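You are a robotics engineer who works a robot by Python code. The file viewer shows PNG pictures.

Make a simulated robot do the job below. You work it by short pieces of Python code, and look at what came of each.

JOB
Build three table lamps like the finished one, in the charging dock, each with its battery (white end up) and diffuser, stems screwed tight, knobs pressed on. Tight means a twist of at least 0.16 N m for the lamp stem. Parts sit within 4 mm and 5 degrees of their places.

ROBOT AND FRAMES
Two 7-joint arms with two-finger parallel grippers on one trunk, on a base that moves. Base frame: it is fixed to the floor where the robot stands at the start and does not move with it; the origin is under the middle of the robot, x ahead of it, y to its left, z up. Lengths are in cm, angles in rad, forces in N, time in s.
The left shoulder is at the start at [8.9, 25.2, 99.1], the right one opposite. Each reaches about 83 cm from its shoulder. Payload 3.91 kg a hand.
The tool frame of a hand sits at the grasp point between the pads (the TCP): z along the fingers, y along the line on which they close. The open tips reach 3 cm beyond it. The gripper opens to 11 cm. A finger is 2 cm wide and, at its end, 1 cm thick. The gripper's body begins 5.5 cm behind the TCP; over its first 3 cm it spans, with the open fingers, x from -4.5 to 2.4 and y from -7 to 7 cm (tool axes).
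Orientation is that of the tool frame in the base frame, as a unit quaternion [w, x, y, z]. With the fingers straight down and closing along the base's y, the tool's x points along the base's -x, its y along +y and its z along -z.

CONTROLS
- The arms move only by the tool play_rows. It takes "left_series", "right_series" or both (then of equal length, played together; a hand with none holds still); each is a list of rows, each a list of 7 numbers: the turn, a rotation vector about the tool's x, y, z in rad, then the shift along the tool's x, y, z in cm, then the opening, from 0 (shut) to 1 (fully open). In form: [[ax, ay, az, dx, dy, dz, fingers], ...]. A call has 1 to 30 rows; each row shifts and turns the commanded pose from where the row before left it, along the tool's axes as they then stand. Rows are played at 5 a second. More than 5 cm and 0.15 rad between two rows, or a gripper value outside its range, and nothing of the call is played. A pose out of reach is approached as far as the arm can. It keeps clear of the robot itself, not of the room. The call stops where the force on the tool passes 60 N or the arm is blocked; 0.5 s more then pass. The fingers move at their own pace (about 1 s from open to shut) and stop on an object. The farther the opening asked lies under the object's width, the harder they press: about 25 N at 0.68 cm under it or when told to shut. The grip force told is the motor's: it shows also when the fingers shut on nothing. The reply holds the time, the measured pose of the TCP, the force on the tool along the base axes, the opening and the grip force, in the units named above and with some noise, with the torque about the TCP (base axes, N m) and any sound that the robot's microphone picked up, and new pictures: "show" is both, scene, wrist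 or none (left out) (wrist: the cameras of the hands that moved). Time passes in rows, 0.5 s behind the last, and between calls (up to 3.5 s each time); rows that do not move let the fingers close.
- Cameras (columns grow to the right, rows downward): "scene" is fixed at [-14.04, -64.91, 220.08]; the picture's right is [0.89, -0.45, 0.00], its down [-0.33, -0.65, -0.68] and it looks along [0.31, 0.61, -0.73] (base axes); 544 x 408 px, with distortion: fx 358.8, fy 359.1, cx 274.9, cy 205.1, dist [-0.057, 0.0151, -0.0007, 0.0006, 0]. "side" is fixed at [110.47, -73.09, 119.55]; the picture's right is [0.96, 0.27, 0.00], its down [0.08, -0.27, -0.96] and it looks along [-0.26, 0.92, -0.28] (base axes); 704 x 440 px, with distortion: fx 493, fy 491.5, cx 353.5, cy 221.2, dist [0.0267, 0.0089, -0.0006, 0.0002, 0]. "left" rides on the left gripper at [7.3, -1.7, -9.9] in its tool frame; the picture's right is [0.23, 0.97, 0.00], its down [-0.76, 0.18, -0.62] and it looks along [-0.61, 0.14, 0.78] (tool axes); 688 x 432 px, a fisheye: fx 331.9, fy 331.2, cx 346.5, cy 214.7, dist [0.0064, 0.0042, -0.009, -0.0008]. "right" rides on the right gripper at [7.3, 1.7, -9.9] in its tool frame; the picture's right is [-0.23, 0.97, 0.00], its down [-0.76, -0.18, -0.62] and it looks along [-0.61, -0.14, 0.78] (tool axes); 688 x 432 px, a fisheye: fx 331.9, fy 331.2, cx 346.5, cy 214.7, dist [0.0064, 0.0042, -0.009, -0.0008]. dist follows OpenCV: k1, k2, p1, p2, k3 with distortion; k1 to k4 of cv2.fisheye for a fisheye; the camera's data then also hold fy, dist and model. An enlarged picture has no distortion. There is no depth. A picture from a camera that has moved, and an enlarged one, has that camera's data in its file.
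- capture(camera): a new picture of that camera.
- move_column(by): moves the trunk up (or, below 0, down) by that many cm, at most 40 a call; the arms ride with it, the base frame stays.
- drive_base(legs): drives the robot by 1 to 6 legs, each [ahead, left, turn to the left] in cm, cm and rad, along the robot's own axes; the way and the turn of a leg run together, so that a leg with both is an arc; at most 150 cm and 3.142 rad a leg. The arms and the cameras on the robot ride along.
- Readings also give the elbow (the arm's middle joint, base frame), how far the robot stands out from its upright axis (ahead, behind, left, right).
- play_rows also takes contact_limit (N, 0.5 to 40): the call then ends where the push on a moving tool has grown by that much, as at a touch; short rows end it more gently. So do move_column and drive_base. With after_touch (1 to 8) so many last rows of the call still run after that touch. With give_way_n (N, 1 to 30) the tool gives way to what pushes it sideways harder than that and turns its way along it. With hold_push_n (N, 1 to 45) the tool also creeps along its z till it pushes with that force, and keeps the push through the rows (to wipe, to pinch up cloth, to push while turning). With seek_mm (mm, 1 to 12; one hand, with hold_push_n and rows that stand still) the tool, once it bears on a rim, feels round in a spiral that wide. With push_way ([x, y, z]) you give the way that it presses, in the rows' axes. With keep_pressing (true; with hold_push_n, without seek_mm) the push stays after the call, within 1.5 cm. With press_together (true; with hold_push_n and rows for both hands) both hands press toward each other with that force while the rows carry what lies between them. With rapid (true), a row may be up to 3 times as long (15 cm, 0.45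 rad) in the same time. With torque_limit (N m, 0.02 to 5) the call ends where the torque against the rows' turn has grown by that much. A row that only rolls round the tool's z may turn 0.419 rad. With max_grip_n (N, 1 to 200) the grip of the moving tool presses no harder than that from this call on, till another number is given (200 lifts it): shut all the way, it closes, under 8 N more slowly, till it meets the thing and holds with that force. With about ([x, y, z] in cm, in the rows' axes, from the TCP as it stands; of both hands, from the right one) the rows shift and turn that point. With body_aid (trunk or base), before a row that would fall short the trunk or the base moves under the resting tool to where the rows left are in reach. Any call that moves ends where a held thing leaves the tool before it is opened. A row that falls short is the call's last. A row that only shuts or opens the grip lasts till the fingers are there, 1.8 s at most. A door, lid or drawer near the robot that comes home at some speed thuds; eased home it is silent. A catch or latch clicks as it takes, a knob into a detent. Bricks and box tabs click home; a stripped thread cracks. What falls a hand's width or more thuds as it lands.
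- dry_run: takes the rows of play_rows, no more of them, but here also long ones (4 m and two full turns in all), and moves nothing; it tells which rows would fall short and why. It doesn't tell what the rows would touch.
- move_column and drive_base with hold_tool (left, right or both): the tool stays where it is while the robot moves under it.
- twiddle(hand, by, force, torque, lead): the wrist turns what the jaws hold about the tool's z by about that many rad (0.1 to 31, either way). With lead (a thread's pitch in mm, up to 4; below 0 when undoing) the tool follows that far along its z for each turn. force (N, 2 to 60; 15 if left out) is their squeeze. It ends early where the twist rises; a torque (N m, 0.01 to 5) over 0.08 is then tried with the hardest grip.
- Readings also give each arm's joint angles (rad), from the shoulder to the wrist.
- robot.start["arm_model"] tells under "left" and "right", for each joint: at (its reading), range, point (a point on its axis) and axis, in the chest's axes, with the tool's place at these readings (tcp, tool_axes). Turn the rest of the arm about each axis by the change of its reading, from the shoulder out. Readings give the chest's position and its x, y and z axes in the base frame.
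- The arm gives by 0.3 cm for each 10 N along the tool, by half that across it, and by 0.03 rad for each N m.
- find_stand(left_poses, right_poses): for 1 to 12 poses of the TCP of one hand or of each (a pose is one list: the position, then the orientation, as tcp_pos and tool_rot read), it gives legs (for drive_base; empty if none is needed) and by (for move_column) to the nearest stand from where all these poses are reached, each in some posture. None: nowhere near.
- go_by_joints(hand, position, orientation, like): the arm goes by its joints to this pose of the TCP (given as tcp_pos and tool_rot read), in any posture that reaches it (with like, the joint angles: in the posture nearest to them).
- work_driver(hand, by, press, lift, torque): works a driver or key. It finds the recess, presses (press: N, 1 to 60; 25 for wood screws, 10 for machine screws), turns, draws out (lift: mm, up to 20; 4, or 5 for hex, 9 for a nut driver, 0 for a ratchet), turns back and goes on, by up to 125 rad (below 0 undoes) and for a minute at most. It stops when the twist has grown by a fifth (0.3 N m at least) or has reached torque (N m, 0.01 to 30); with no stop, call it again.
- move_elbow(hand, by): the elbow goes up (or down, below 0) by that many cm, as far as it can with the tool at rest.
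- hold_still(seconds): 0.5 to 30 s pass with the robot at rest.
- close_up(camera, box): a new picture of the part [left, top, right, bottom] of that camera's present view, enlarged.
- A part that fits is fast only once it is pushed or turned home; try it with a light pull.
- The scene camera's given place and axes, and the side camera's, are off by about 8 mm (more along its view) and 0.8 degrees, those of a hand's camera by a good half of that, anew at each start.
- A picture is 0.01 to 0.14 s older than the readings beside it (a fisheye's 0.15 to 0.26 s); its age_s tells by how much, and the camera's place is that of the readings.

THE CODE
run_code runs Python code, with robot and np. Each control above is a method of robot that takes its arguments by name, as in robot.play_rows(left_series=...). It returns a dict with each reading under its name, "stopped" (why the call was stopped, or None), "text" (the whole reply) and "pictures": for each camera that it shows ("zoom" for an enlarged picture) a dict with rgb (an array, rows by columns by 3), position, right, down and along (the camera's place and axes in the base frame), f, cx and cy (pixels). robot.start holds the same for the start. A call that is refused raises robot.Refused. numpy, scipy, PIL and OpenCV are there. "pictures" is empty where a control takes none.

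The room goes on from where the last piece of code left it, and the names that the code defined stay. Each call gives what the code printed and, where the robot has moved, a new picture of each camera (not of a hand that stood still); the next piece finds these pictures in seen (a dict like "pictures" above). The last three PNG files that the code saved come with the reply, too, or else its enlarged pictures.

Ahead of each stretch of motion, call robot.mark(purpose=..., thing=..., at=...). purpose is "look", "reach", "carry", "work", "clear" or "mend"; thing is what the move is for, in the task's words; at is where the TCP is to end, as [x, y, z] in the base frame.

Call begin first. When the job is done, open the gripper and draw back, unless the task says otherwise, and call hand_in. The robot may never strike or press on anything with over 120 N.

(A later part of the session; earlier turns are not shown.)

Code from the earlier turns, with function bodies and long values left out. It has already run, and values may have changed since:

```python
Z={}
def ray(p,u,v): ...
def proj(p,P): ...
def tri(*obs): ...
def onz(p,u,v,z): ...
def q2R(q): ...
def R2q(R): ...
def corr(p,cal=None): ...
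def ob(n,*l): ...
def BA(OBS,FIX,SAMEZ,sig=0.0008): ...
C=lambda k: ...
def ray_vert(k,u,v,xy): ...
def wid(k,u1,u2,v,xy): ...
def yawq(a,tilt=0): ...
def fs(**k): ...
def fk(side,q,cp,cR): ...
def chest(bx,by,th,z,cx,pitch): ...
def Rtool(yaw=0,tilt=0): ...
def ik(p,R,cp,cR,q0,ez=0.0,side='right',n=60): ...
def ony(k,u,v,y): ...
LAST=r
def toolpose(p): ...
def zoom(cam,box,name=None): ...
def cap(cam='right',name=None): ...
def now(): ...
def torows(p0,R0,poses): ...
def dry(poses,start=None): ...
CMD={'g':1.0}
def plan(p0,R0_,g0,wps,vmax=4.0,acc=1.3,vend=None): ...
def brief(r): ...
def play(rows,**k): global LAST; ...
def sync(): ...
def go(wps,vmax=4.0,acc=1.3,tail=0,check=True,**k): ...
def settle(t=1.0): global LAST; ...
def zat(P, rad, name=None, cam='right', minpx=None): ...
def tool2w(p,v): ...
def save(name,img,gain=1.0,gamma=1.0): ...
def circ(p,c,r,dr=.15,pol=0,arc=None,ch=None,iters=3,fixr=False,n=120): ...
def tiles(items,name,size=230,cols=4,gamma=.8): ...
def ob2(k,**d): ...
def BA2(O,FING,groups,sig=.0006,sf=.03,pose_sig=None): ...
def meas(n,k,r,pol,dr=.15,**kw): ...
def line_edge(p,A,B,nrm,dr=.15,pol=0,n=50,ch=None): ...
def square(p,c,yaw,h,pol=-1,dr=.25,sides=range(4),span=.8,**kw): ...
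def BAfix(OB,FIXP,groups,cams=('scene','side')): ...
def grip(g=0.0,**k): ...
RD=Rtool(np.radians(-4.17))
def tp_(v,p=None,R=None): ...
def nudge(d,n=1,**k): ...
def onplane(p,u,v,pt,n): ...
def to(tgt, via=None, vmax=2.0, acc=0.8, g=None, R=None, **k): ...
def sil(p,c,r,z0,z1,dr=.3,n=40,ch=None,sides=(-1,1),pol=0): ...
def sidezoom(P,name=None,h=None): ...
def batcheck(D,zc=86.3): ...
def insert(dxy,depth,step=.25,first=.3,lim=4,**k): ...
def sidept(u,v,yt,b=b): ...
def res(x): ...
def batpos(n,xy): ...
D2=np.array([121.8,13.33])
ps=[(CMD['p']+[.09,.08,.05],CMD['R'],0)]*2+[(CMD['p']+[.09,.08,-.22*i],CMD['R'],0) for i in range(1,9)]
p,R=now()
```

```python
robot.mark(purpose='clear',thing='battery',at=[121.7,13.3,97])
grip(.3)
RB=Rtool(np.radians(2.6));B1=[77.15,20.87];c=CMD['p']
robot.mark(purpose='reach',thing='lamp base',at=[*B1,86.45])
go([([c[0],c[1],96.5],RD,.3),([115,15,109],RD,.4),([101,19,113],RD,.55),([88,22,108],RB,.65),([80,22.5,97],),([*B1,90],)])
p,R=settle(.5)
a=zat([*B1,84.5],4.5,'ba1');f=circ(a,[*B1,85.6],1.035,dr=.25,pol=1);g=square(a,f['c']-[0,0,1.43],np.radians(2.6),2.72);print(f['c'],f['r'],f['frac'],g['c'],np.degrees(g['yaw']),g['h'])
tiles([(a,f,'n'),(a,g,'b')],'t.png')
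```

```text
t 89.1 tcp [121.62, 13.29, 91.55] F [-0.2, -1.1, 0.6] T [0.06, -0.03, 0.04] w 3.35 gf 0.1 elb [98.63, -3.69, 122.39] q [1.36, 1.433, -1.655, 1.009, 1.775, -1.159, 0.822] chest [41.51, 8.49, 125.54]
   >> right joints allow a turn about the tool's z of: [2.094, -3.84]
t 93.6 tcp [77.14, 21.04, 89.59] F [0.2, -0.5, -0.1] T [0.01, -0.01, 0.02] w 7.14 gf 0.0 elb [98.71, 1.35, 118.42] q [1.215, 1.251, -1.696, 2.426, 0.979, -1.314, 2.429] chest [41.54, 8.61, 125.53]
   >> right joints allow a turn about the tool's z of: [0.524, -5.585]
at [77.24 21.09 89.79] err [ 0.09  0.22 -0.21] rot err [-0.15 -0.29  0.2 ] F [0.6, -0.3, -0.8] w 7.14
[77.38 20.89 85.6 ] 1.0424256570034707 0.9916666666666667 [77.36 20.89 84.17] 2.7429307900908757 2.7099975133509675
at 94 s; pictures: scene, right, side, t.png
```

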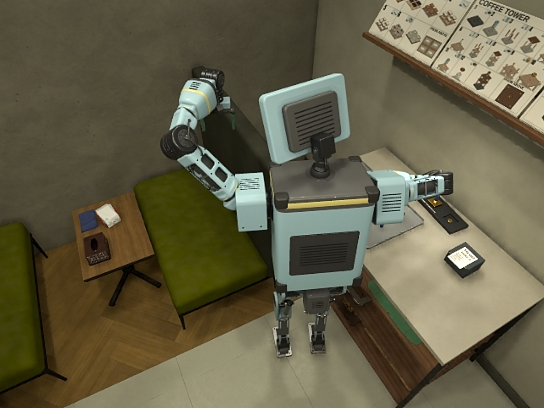

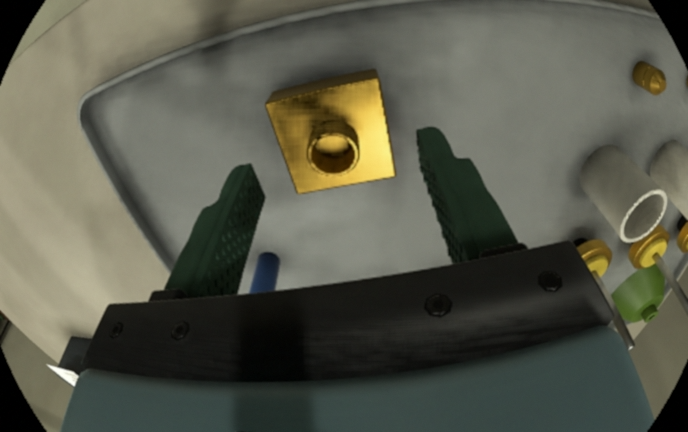

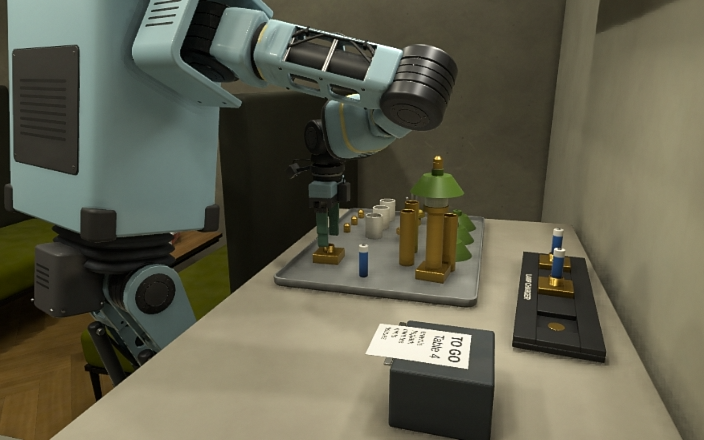

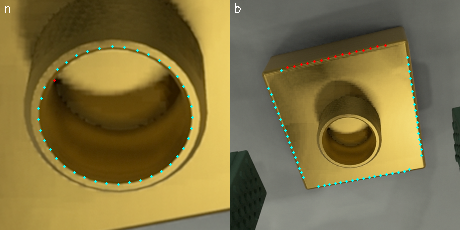

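```python
to([77.33,20.95,86.55])
grip(0,max_grip_n=200);p,R=now();print(p)
assert 5.4<LAST['right_gripper_width']<5.75
D1=np.array([120.8,.68])
robot.mark(purpose='carry',thing='lamp base',at=[*D1,87.3])
c=CMD['p'];CMD['p']=c+[0,.1,-.1]
go([([c[0]+.1,c[1]+.2,89.5],),([80.5,23,97],),([88,21.5,109],),([100,14,114],RD),([116,4,106],),([*D1,96],),([*D1,89.0],)])
p,R=settle(.7)
a=zat([119.7,.7,83.5],4.5,'d1c');save('a.png',a['rgb'],2,.7);save('b.png',sidezoom([*D1,85],'i2s')['rgb'],1.6,.7)
```

```text
t 95.4 tcp [77.14, 20.95, 86.63] F [1.1, -0.7, -0.5] T [0.02, -0.02, 0.03] w 7.14 gf 0.1 elb [98.17, 2.07, 117.44] q [1.182, 1.215, -1.765, 2.361, 0.901, -1.246, 2.442] chest [41.44, 8.4, 125.54]
   >> right joints allow a turn about the tool's z of: [0.524, -5.585]
t 96.3 tcp [77.31, 20.95, 86.48] F [-0.5, 0.0, 0.3] T [-0.03, 0.0, -0.01] w 5.57 gf 24.8 elb [98.33, 1.79, 117.34] q [1.182, 1.218, -1.763, 2.361, 0.901, -1.244, 2.438] chest [41.44, 8.41, 125.54]
   >> right joints allow a turn about the tool's z of: [0.524, -5.585]
[77.04 20.95 86.5 ]
t 101.5 tcp [120.73, 0.68, 88.92] F [-0.2, -0.1, -3.2] T [0.03, -0.03, -0.01] w 5.57 gf 25.5 elb [96.78, -10.67, 123.79] q [1.485, 1.66, -1.984, 1.124, 1.916, -0.984, 0.639] chest [41.64, 8.68, 125.35]
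   >> right joints allow a turn about the tool's z of: [2.269, -3.665]
at [120.67   0.76  88.98] err [-0.13  0.08 -0.02] rot err [-0.18 -0.38 -0.06] F [0.3, 0.5, -3.0] w 5.57
at 102 s; pictures: scene, right, side, a.png, b.png
```

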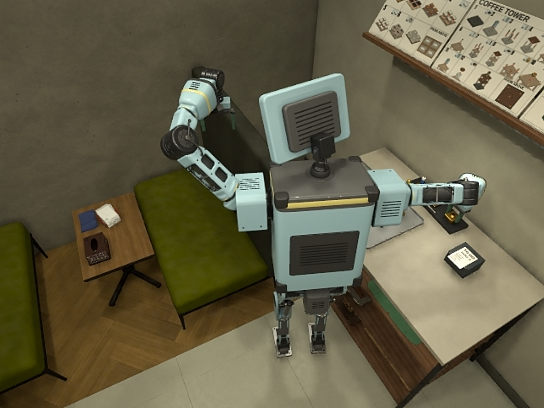

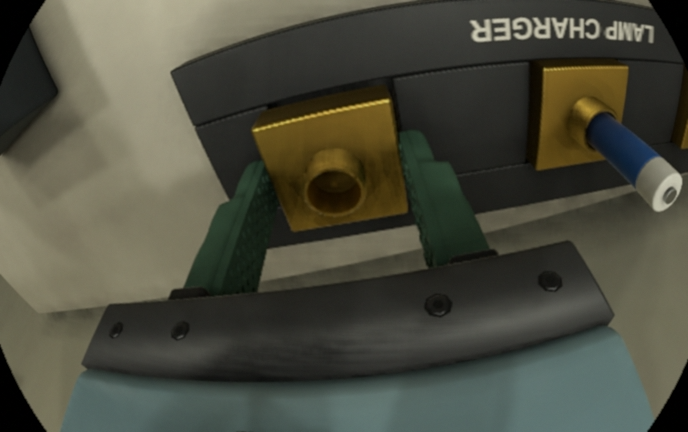

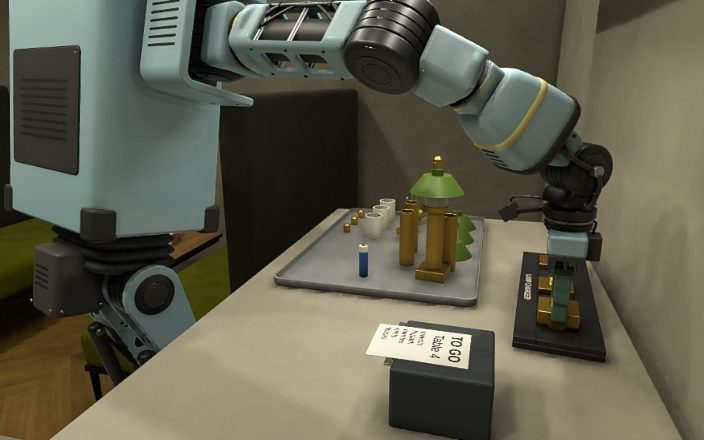

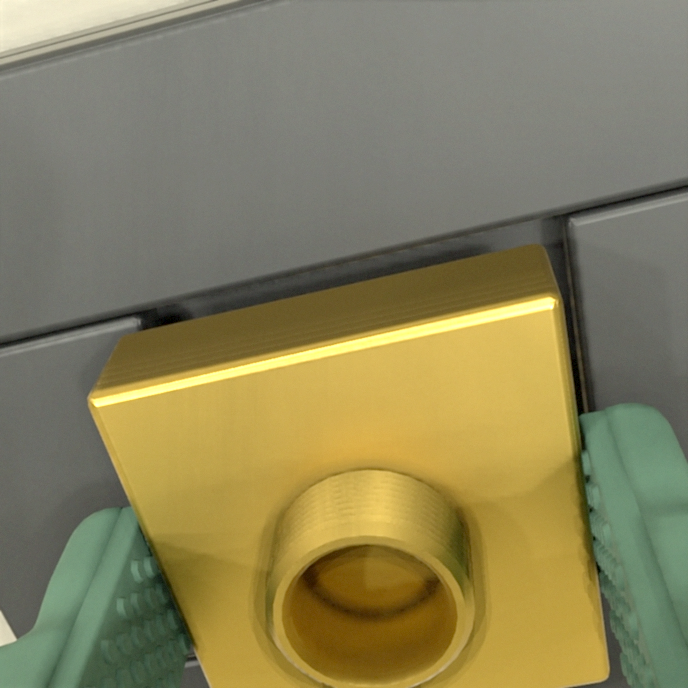

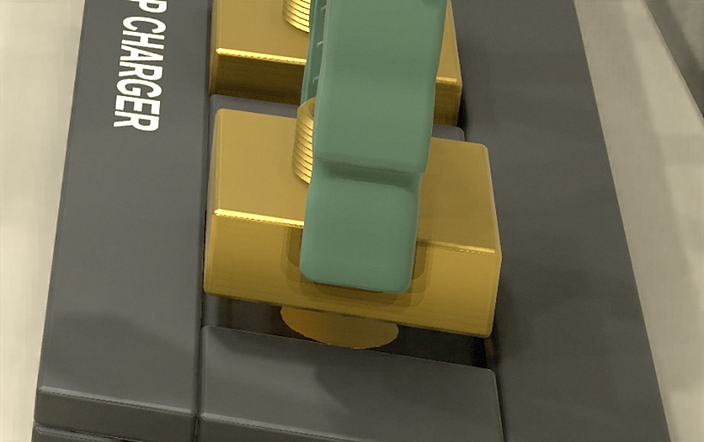

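```python
p,R=now()
X=np.array([onz(C('d1c'),u,v,83.65) for u,v in[(139,315),(567,215)]]);print(X,X.mean(0))
Y=np.array([onz(C('d1c'),u,v,p[2]-4.45) for u,v in[(123,335),(543,243)]]);print(Y,Y.mean(0))
A=np.array([onz(C('i2s'),u,v,83.45) for u,v in[(201,325),(496,370)]]);B=np.array([ony('i2s',u,v,y) for (u,v),y in zip([(203,291),(491,339)],A[:,1]+.1-(X.mean(0)-Y.mean(0))[1])]);print(A,B,(A-B).mean(0))
```

```text
[[117.83  -1.81  83.65]
 [118.26   4.14  83.65]] [118.05   1.16  83.65]
[[117.77  -1.83  84.53]
 [118.24   3.73  84.53]] [118.     0.95  84.53]
[[117.68  -2.03  83.45]
 [123.41  -2.45  83.45]] [[117.64  -2.14  84.29]
 [123.22  -2.56  84.19]] [ 0.12  0.11 -0.79]
at 102 s; pictures: none, as the robot has not moved
```

```python
insert([.11,.14],2.0,first=.2,step=.2,lim=7);p,R=now();print(p)
save('a.png',zat([119.7,.7,83.5],4.5,'d1c')['rgb'],2,.7);save('b.png',sidezoom([*D1,85],'i2s')['rgb'],1.6,.7)
```

```text
t 104.1 tcp [120.85, 0.76, 88.24] F [-0.1, -0.1, -2.9] T [-0.01, 0.02, -0.02] w 5.57 gf 24.6 elb [97.1, -10.3, 123.71] q [1.471, 1.641, -2.0, 1.101, 1.946, -0.965, 0.623] chest [41.63, 8.68, 125.34]
   >> right joints allow a turn about the tool's z of: [2.269, -3.491] | stopped in row 7 (right hand): the force on the tool changed by as much as was asked; the commanded pose now lies on the row's line, as far along as the tool got
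[120.72   0.77  88.23]
at 104 s; pictures: scene, right, side, a.png, b.png
```

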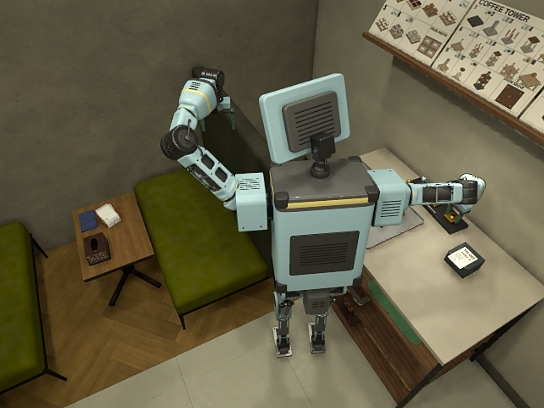

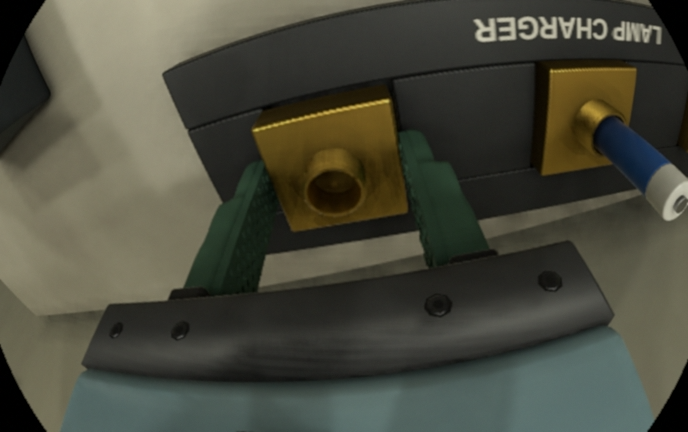

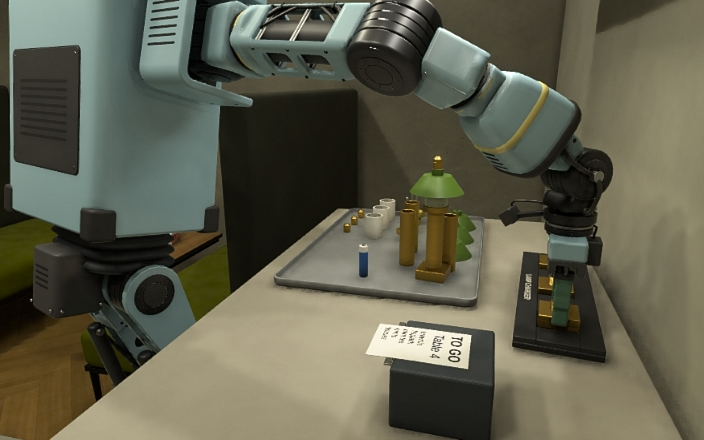

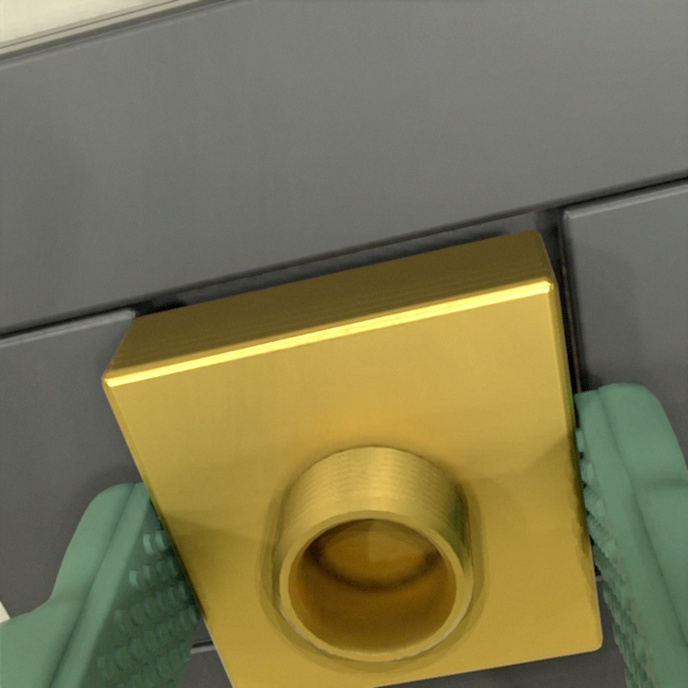

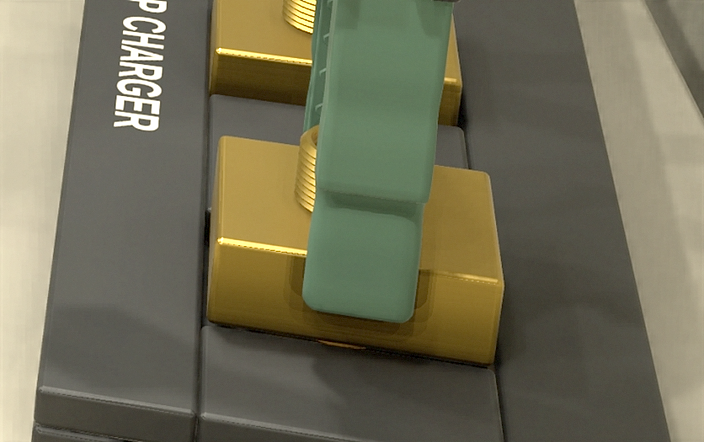

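```python
X=np.array([onz(C('d1c'),u,v,83.65) for u,v in[(133,310),(564,208)]]);Y=np.array([onz(C('d1c'),u,v,p[2]-4.45) for u,v in[(134,316),(541,231)]]);print(X.mean(0)-Y.mean(0))
def reinsert(dxy,depth,step=.2,lim=5,**k):
    c=CMD['p'].copy();n=int(np.ceil(depth/step))
    ps=[(c+[*dxy,.03],CMD['R'],CMD['g'])]*2+[(c+[*dxy,-depth*i/n],CMD['R'],CMD['g']) for i in range(1,n+1)]
    r=play(torows(c,CMD['R'],ps),contact_limit=lim,**k);CMD['p']=ps[-1][0].copy();p,R=now()
    if r['stopped']: CMD['p'][2]=p[2]
    print(p);return r
reinsert([-.04,.14],1.3,lim=7)
save('a.png',zat([119.7,.7,83.5],4.5,'d1c')['rgb'],2,.7);save('b.png',sidezoom([*D1,85],'i2s')['rgb'],1.6,.7)
```

```text
[-0.1   0.16 -0.13]
t 106.4 tcp [120.96, 0.95, 87.26] F [-0.4, -0.8, 0.8] T [0.04, -0.01, 0.01] w 5.57 gf 25.4 elb [97.3, -9.5, 123.51] q [1.45, 1.614, -2.021, 1.077, 1.988, -0.937, 0.606] chest [41.61, 8.69, 125.35]
   >> right joints allow a turn about the tool's z of: [2.269, -3.491] | stopped in row 9 (right hand): the force on the tool changed by as much as was asked; the commanded pose now lies on the row's line, as far along as the tool got
[120.9    0.94  87.24]
at 106 s; pictures: scene, right, side, a.png, b.png
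```

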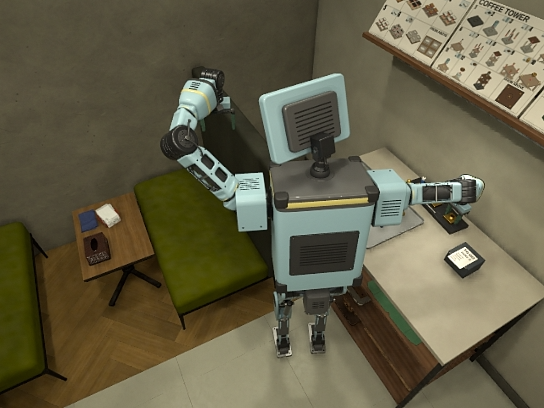

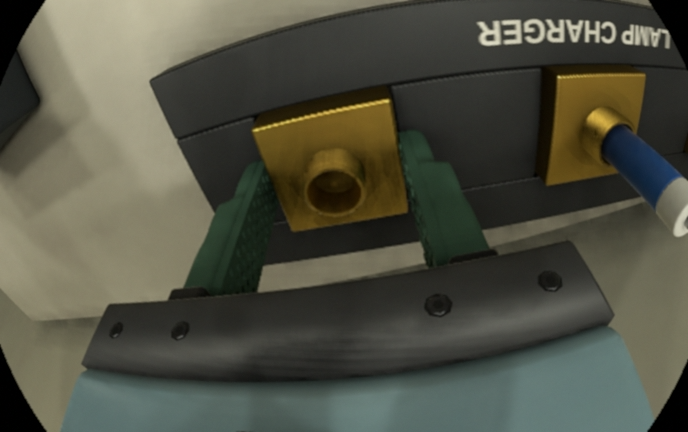

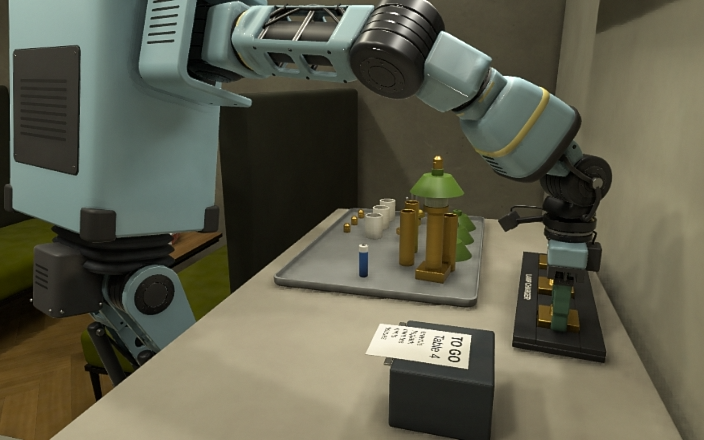

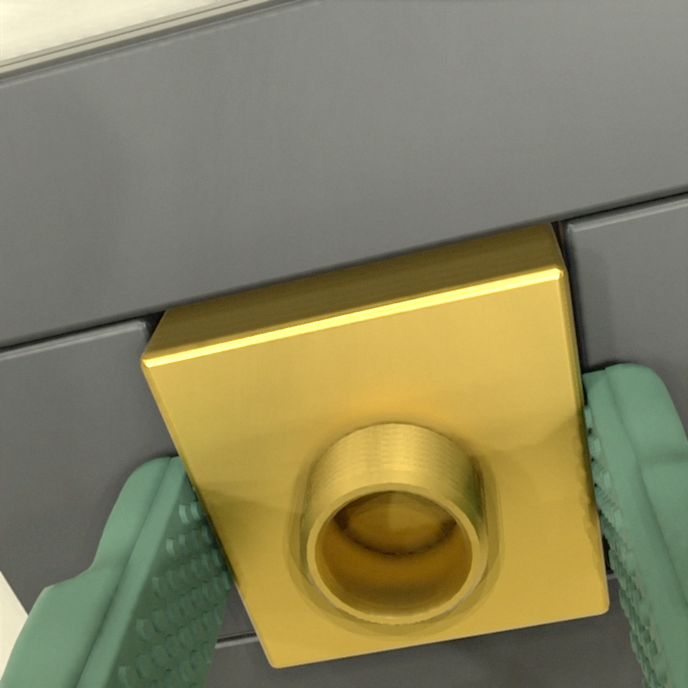

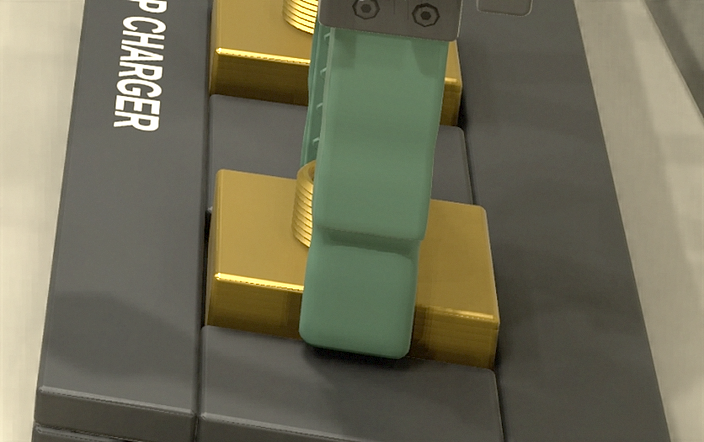

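```python
robot.mark(purpose='clear',thing='lamp base',at=[120.9,.9,93])
grip(.62)
B1=[86.8,13.85];c=CMD['p']
robot.mark(purpose='reach',thing='battery',at=[*B1,88.9])
go([([c[0],c[1],92],RD,.62),([114,5,107],RD,.45),([101,12,113],RD,.3),([90,17.5,109],),([87.4,16,97.5],),([*B1,92.8],)])
p,R=settle(.5)
q=batpos('bat1',B1)
```

```text
t 107.0 tcp [120.96, 0.96, 87.26] F [0.2, -1.2, 0.0] T [0.01, -0.02, 0.03] w 6.89 gf 0.0 elb [97.3, -9.5, 123.51] q [1.45, 1.614, -2.021, 1.077, 1.986, -0.937, 0.606] chest [41.62, 8.69, 125.35]
   >> right joints allow a turn about the tool's z of: [2.269, -3.491]
t 111.5 tcp [86.73, 13.95, 92.62] F [0.1, 0.4, 0.3] T [-0.02, -0.02, -0.01] w 3.36 gf 0.1 elb [96.27, -11.95, 125.47] q [1.265, 1.714, -1.7, 2.442, 1.121, -1.143, 2.107] chest [41.62, 8.68, 125.36]
   >> right joints allow a turn about the tool's z of: [0.873, -5.061]
at [86.78 13.83 92.7 ] err [-0.02 -0.02 -0.1 ] rot err [ 0.19 -0.2  -0.13] F [0.8, -0.2, 1.0] w 3.36
bat1 [86.81 13.96 88.5 ] 0.8916666666666667
at 112 s; pictures: scene, right, side, t.png
```

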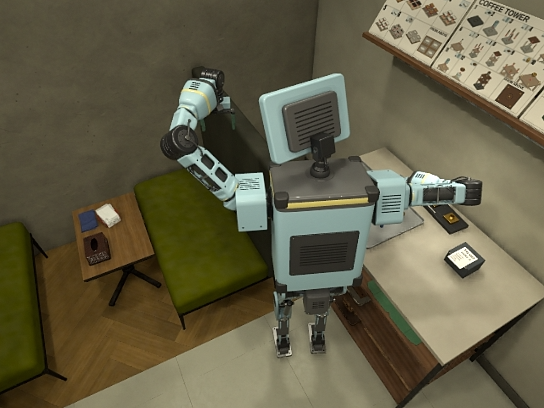

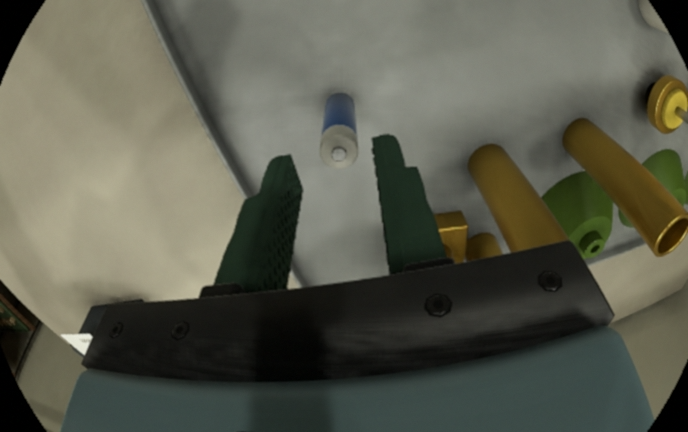

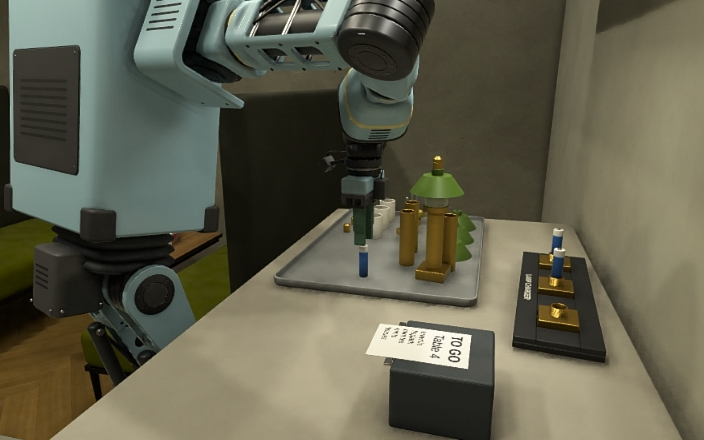

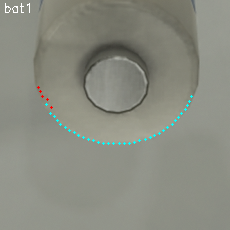

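```python
to([q[0],q[1],88.9])
grip(0,max_grip_n=15);print(now()[0])
assert 1.6<LAST['right_gripper_width']<1.9
D1=np.array([120.85,.85])
robot.mark(purpose='carry',thing='battery',at=[*D1,91.7])
c=CMD['p']
go([([c[0],c[1],92.5],),([87.6,16.2,98],),([90,17,111],),([100,11,116],),([115,3.5,110],),([120.75,.85,100],),([120.75,.85,94.0],)])
settle(.7);batcheck(D1)
```

```text
t 113.4 tcp [87.1, 14.13, 89.08] F [-0.1, -0.3, 0.3] T [-0.01, 0.03, 0.02] w 3.36 gf 0.1 elb [97.29, -10.32, 124.25] q [1.204, 1.641, -1.752, 2.367, 1.03, -1.063, 2.15] chest [41.62, 8.68, 125.36]
   >> right joints allow a turn about the tool's z of: [0.873, -5.061]
t 114.6 tcp [87.09, 14.13, 89.08] F [0.3, -0.5, -1.1] T [-0.02, 0.02, 0.01] w 1.74 gf 14.4 elb [97.29, -10.32, 124.25] q [1.204, 1.641, -1.752, 2.367, 1.028, -1.063, 2.15] chest [41.62, 8.68, 125.36]
   >> right joints allow a turn about the tool's z of: [0.873, -5.061]
[87.05 13.96 88.94]
t 119.4 tcp [120.69, 0.67, 94.16] F [-0.1, 0.4, -0.2] T [-0.03, -0.01, -0.03] w 1.74 gf 14.0 elb [95.76, -13.35, 125.36] q [1.47, 1.758, -1.773, 1.216, 1.799, -1.14, 0.688] chest [41.73, 8.84, 125.2]
   >> right joints allow a turn about the tool's z of: [2.269, -3.665]
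at [120.7    0.7   94.11] err [-0.05 -0.15  0.11] rot err [ 0.11 -0.31 -0.01] F [-0.8, -0.4, -1.1] w 1.74
hand: cup [120.91   0.87  86.3 ] 0.7083333333333334 bat [120.62   0.64  87.23] 0.8916666666666667 d [0.29 0.23]
side: cup -0.0067308785879620706 0.625 bat [-0.32 -0.31]
at 120 s; pictures: scene, right, side, t.png, a.png, b.png
```

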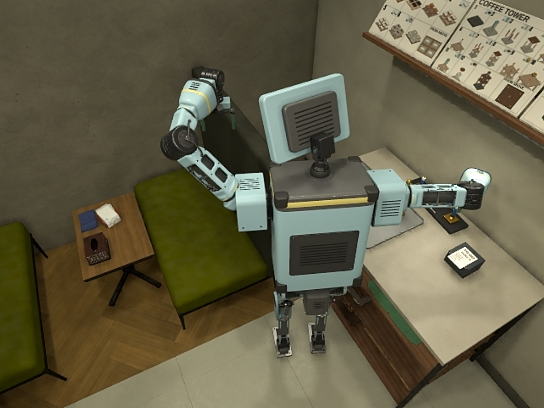

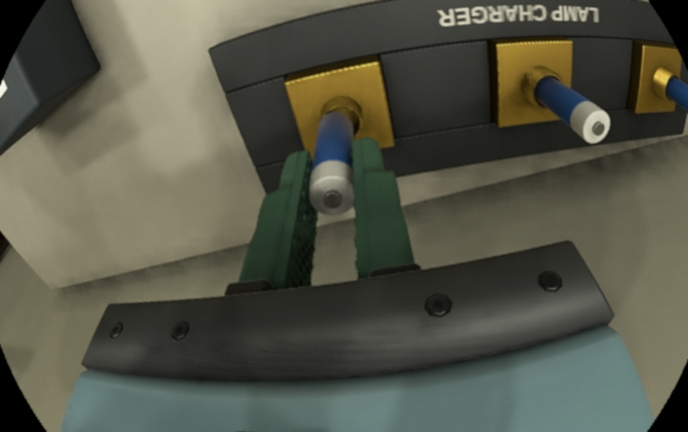

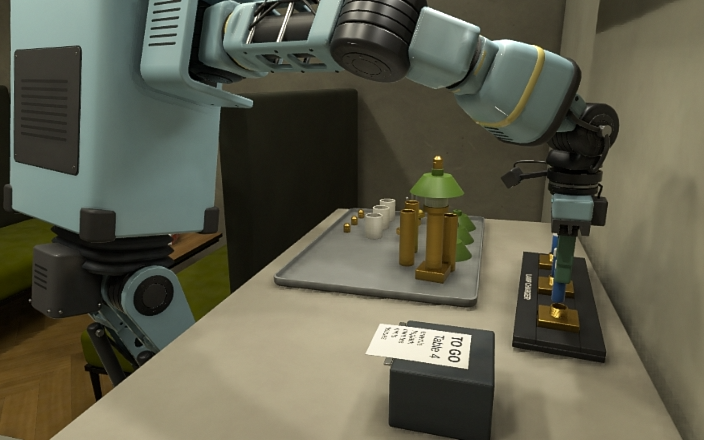

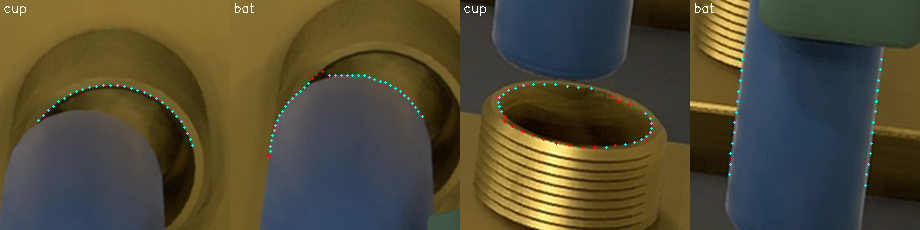

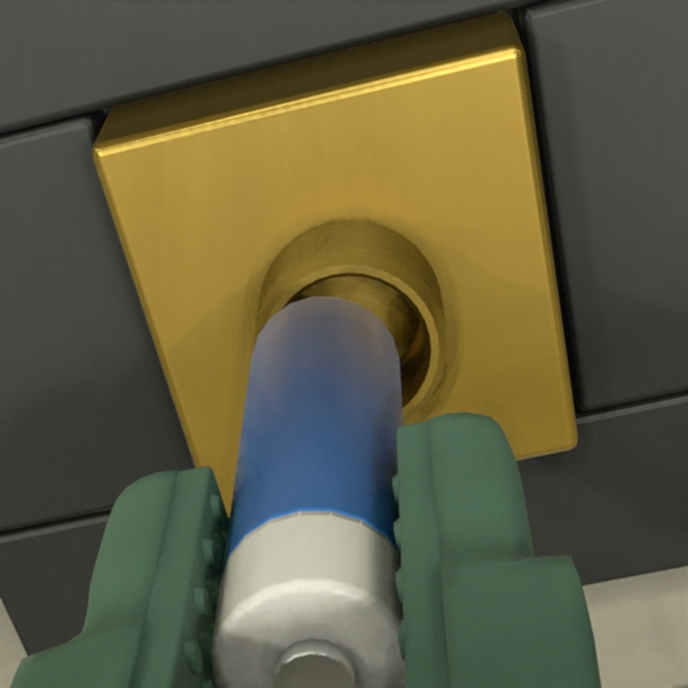

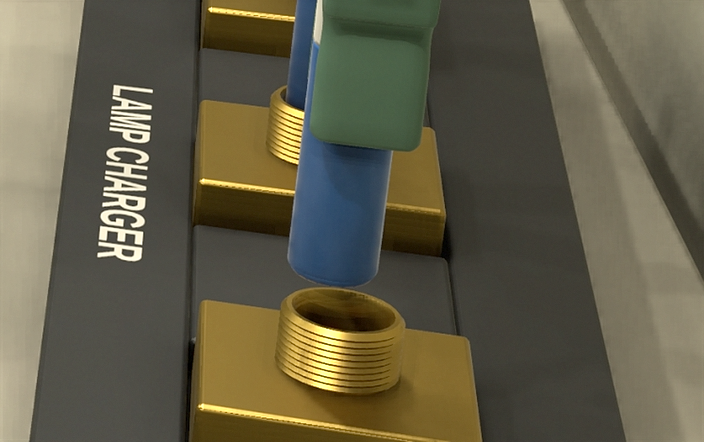

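```python
nudge([.3,.2,-.55],n=2);settle(.5);batcheck(D1)
```

```text
t 120.9 tcp [120.94, 0.89, 93.51] F [0.7, -0.1, -0.9] T [0.02, -0.02, -0.01] w 1.74 gf 14.3 elb [95.88, -12.45, 125.09] q [1.464, 1.74, -1.787, 1.197, 1.813, -1.122, 0.681] chest [41.74, 8.85, 125.2]
   >> right joints allow a turn about the tool's z of: [2.269, -3.665]
at [120.93   0.87  93.57] err [-0.12 -0.18  0.12] rot err [ 0.1  -0.39 -0.09] F [-0.9, -0.9, 0.2] w 1.74
hand: cup [120.99   0.82  86.3 ] 0.9416666666666667 bat [120.71   0.84  86.69] 0.6 d [ 0.28 -0.02]
side: cup -0.008489918848646935 0.475 bat [-0.17 -0.16]
at 121 s; pictures: scene, right, side, t.png, a.png, b.png
```

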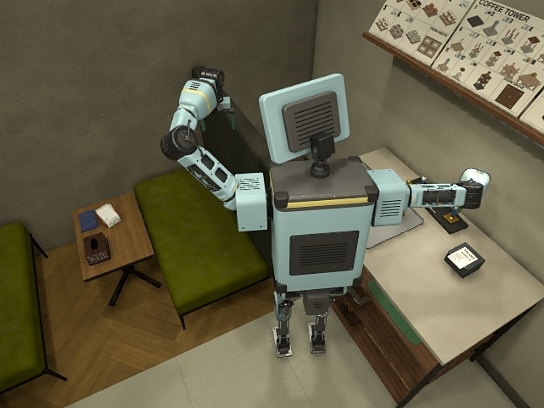

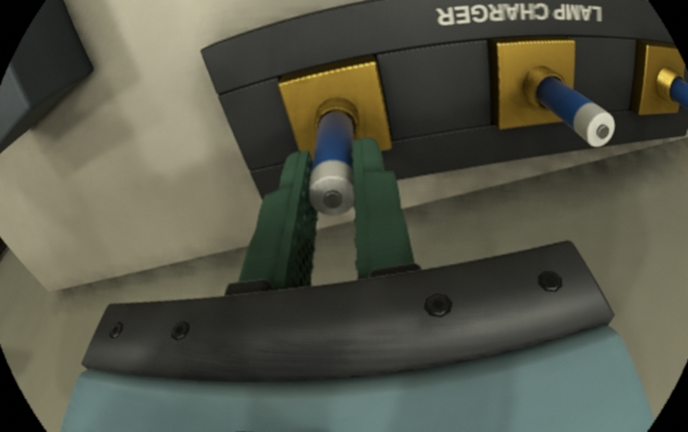

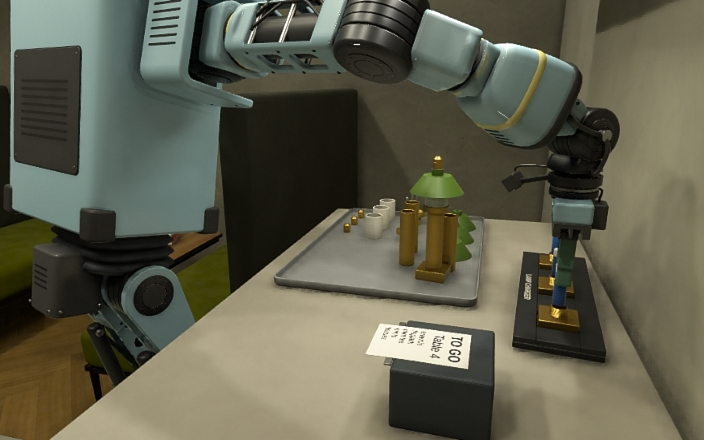

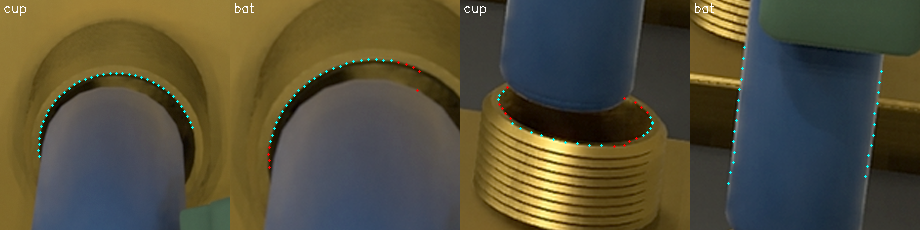

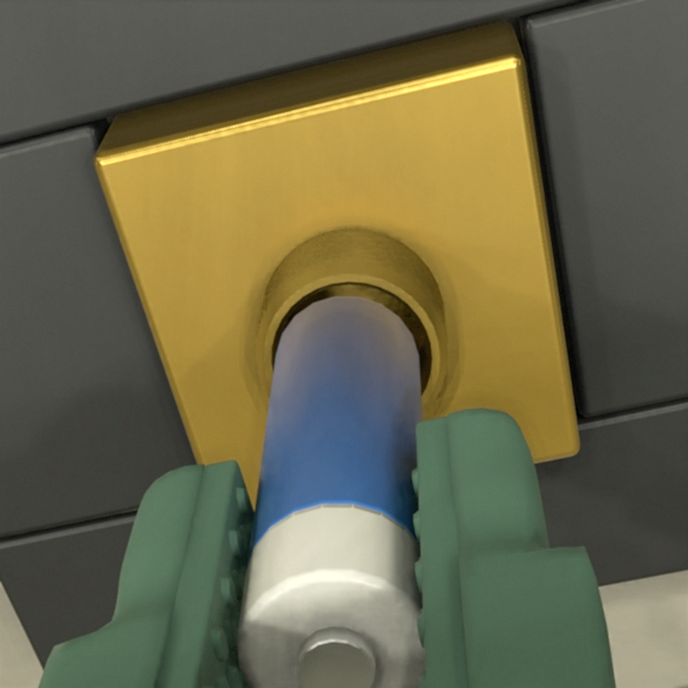

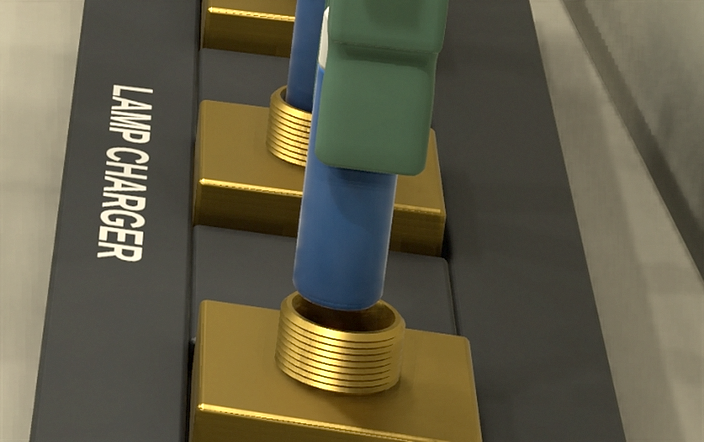

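```python
insert([.12,.01],2.3,first=.05,lim=4);p,R=now();print(p,'foot z',p[2]-6.95)
save('b.png',sidezoom([*D1,88],'i1s')['rgb'],1.3,.8)
```

```text
t 123.8 tcp [121.19, 1.09, 91.85] F [-1.2, -0.3, 0.5] T [-0.01, -0.02, -0.01] w 1.74 gf 14.0 elb [96.52, -11.54, 124.57] q [1.442, 1.703, -1.829, 1.157, 1.859, -1.072, 0.658] chest [41.73, 8.85, 125.2]
   >> right joints allow a turn about the tool's z of: [2.269, -3.665] | stopped in row 10 (right hand): the force on the tool changed by as much as was asked; the commanded pose now lies on the row's line, as far along as the tool got
[121.06   1.1   91.84] foot z 84.89173817396691
at 124 s; pictures: scene, right, side, b.png
```

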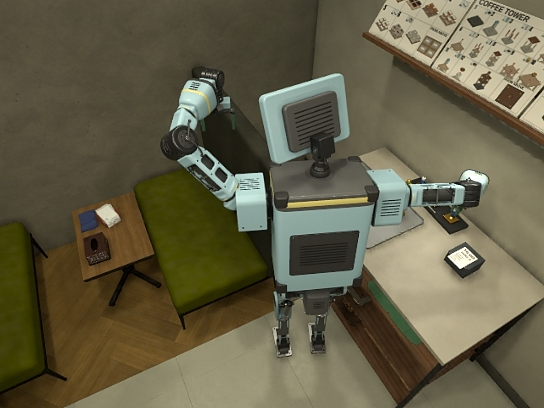

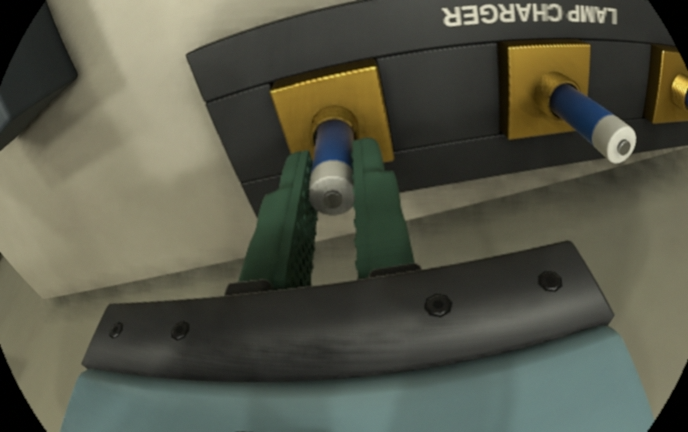

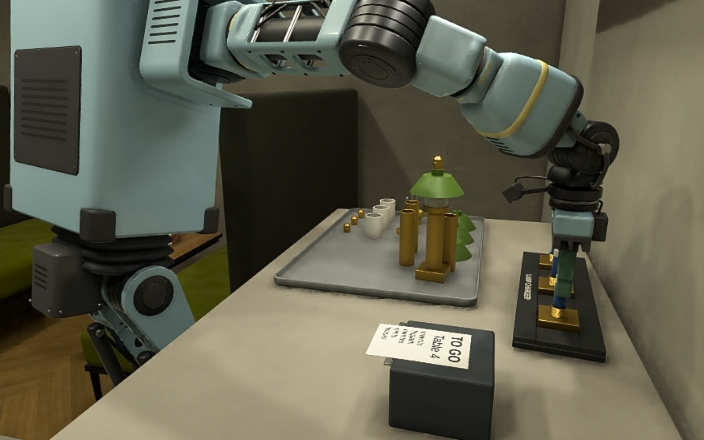

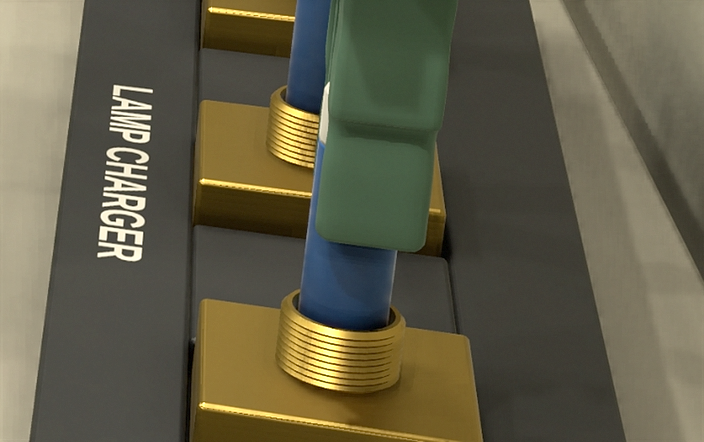

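```python
robot.mark(purpose='clear',thing='battery',at=[121,1,97])
grip(.3)
S2=[93.13,30.94];c=CMD['p']
robot.mark(purpose='reach',thing='lamp stem',at=[*S2,93.2])
go([([c[0],c[1],96.5],RD,.3),([114,11,109],RD,.35),([103,25,112],RD,.44),([94.5,30.3,106],),([*S2,101],),([*S2,98],)])
p,R=settle(.5)
a=zat([*S2,92],3.5,'st2');save('a.png',a['rgb'],1.3,.8);save('b.png',sidezoom([95,26,95],'st2s',h=60)['rgb'],1.3,.8)
```

```text
t 124.5 tcp [121.19, 1.1, 91.85] F [0.6, -0.2, -0.5] T [-0.01, -0.01, 0.03] w 3.34 gf 0.1 elb [96.52, -11.54, 124.57] q [1.442, 1.703, -1.829, 1.159, 1.859, -1.072, 0.66] chest [41.73, 8.85, 125.2]
   >> right joints allow a turn about the tool's z of: [2.269, -3.665]
t 128.7 tcp [93.12, 30.73, 98.0] F [-1.2, -0.2, 0.1] T [0.01, -0.01, 0.0] w 4.84 gf 0.0 elb [98.94, 0.59, 121.38] q [1.37, 1.304, -1.382, 1.963, 1.405, -1.449, 1.946] chest [41.6, 8.72, 125.29]
   >> right joints allow a turn about the tool's z of: [1.047, -4.887]
at [93.12 30.85 97.92] err [-0.01 -0.09 -0.08] rot err [ 0.15 -0.39 -0.11] F [-0.1, -0.1, -0.3] w 4.84
at 129 s; pictures: scene, right, side, a.png, b.png
```

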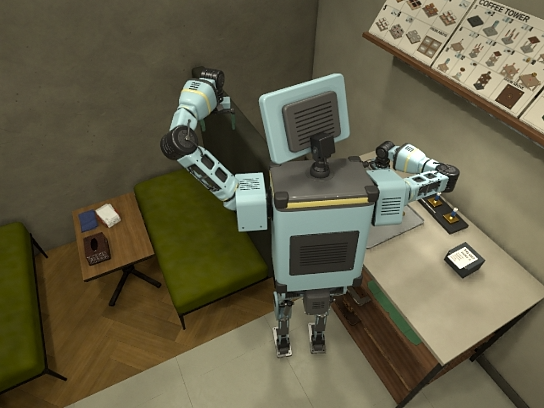

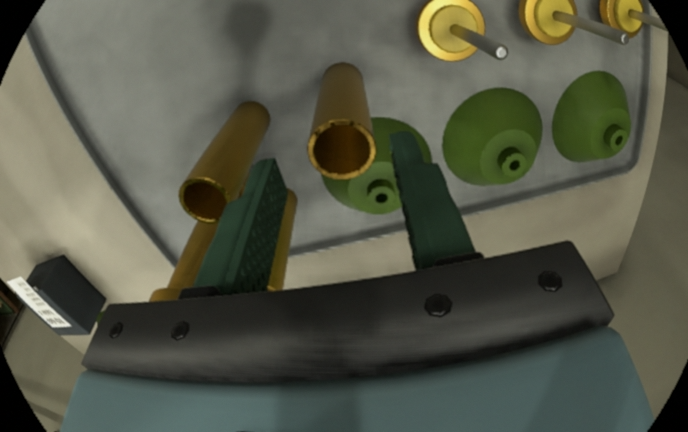

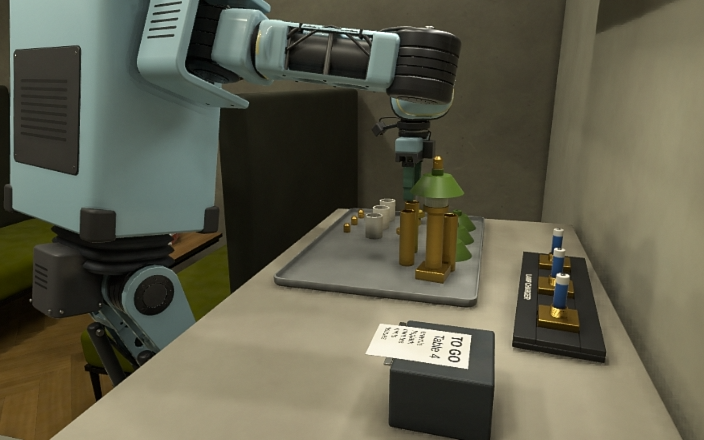

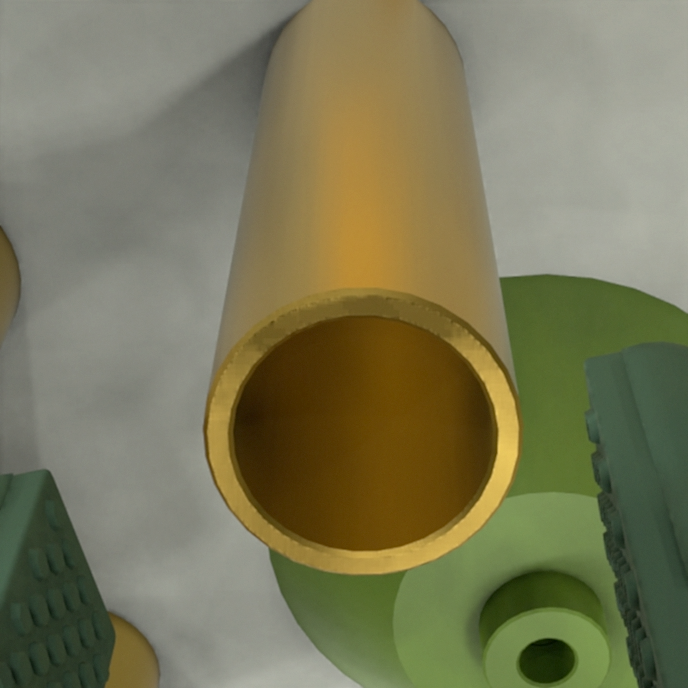

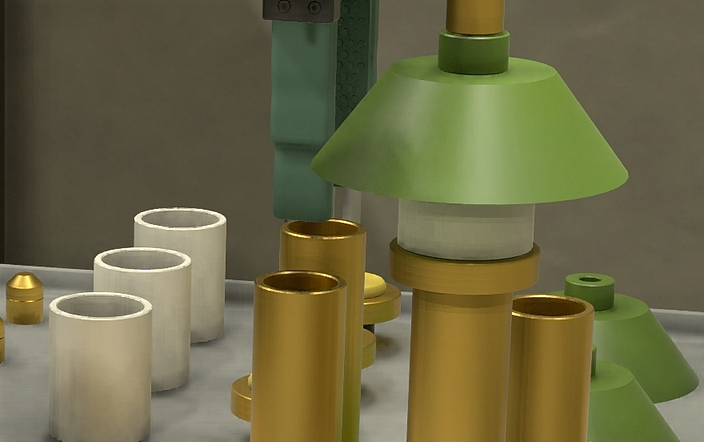

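```python
items=[];p,R=now();a=Z['st2']
for z in(93.5,93.7,93.9):
    f=circ(a,[*S2,z],1.27,dr=.2,pol=1);f2=circ(a,[*S2,z],1.6,dr=.15,pol=-1,arc=(-100,100));print(f['c'],round(f['r'],3),f2['c'],round(f2['r'],3),R.T@(f['c']-p))
items+=[(a,f,'in'),(a,f2,'out')]
a=zat([*S2,82.2],3,'st2f');f=circ(a,[*S2,82.2],1.58,dr=.3,pol=0,arc=(105,255),ch=[1,0,-1],fixr=True);print('foot',f['c'],f['frac']);items.append((a,f,'foot'))
print('side top',ray_vert('st2s',323,229,S2))
a=zat([93.7,22.9,93.7],3,'st1');f=circ(a,[93.7,22.9,93.7],1.27,dr=.25,pol=1,fixr=True);print('stem1',f['c'],f['frac']);items.append((a,f,'st1'))
for n,c in[('sh1',[101.65,31.7]),('sh2',[101.6,42.67]),('sh3',[101.45,53.7])]:
    a=zat([*c,86.5],2,n);f=circ(a,[*c,86.6],.42,dr=.3,pol=1);print(n,f['c'],round(f['r'],3),f['frac']);items.append((a,f,n))
a=zat([90.57,39.5,88],6,'hd1');save('a.png',a['rgb'],1.2,.8)
tiles(items,'t.png')
```

```text
[93.29 31.07 93.5 ] 1.366 [93.29 31.07 93.5 ] 1.573 [-0.12  0.22  4.43]
[93.18 31.1  93.7 ] 1.346 [93.19 31.1  93.7 ] 1.551 [-0.02  0.25  4.22]
[93.08 31.14 93.9 ] 1.327 [93.09 31.13 93.9 ] 1.528 [0.09 0.27 4.02]
foot [93.14 31.11 82.2 ] 0.9416666666666667
side top [93.16 30.94 93.44]
stem1 [93.63 22.82 93.7 ] 0.225
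sh1 [101.61  31.69  86.6 ] 0.478 0.9166666666666666
sh2 [101.52  42.68  86.6 ] 0.478 0.9333333333333333
sh3 [101.42  53.67  86.6 ] 0.474 1.0
at 129 s; pictures: a.png, t.png
```

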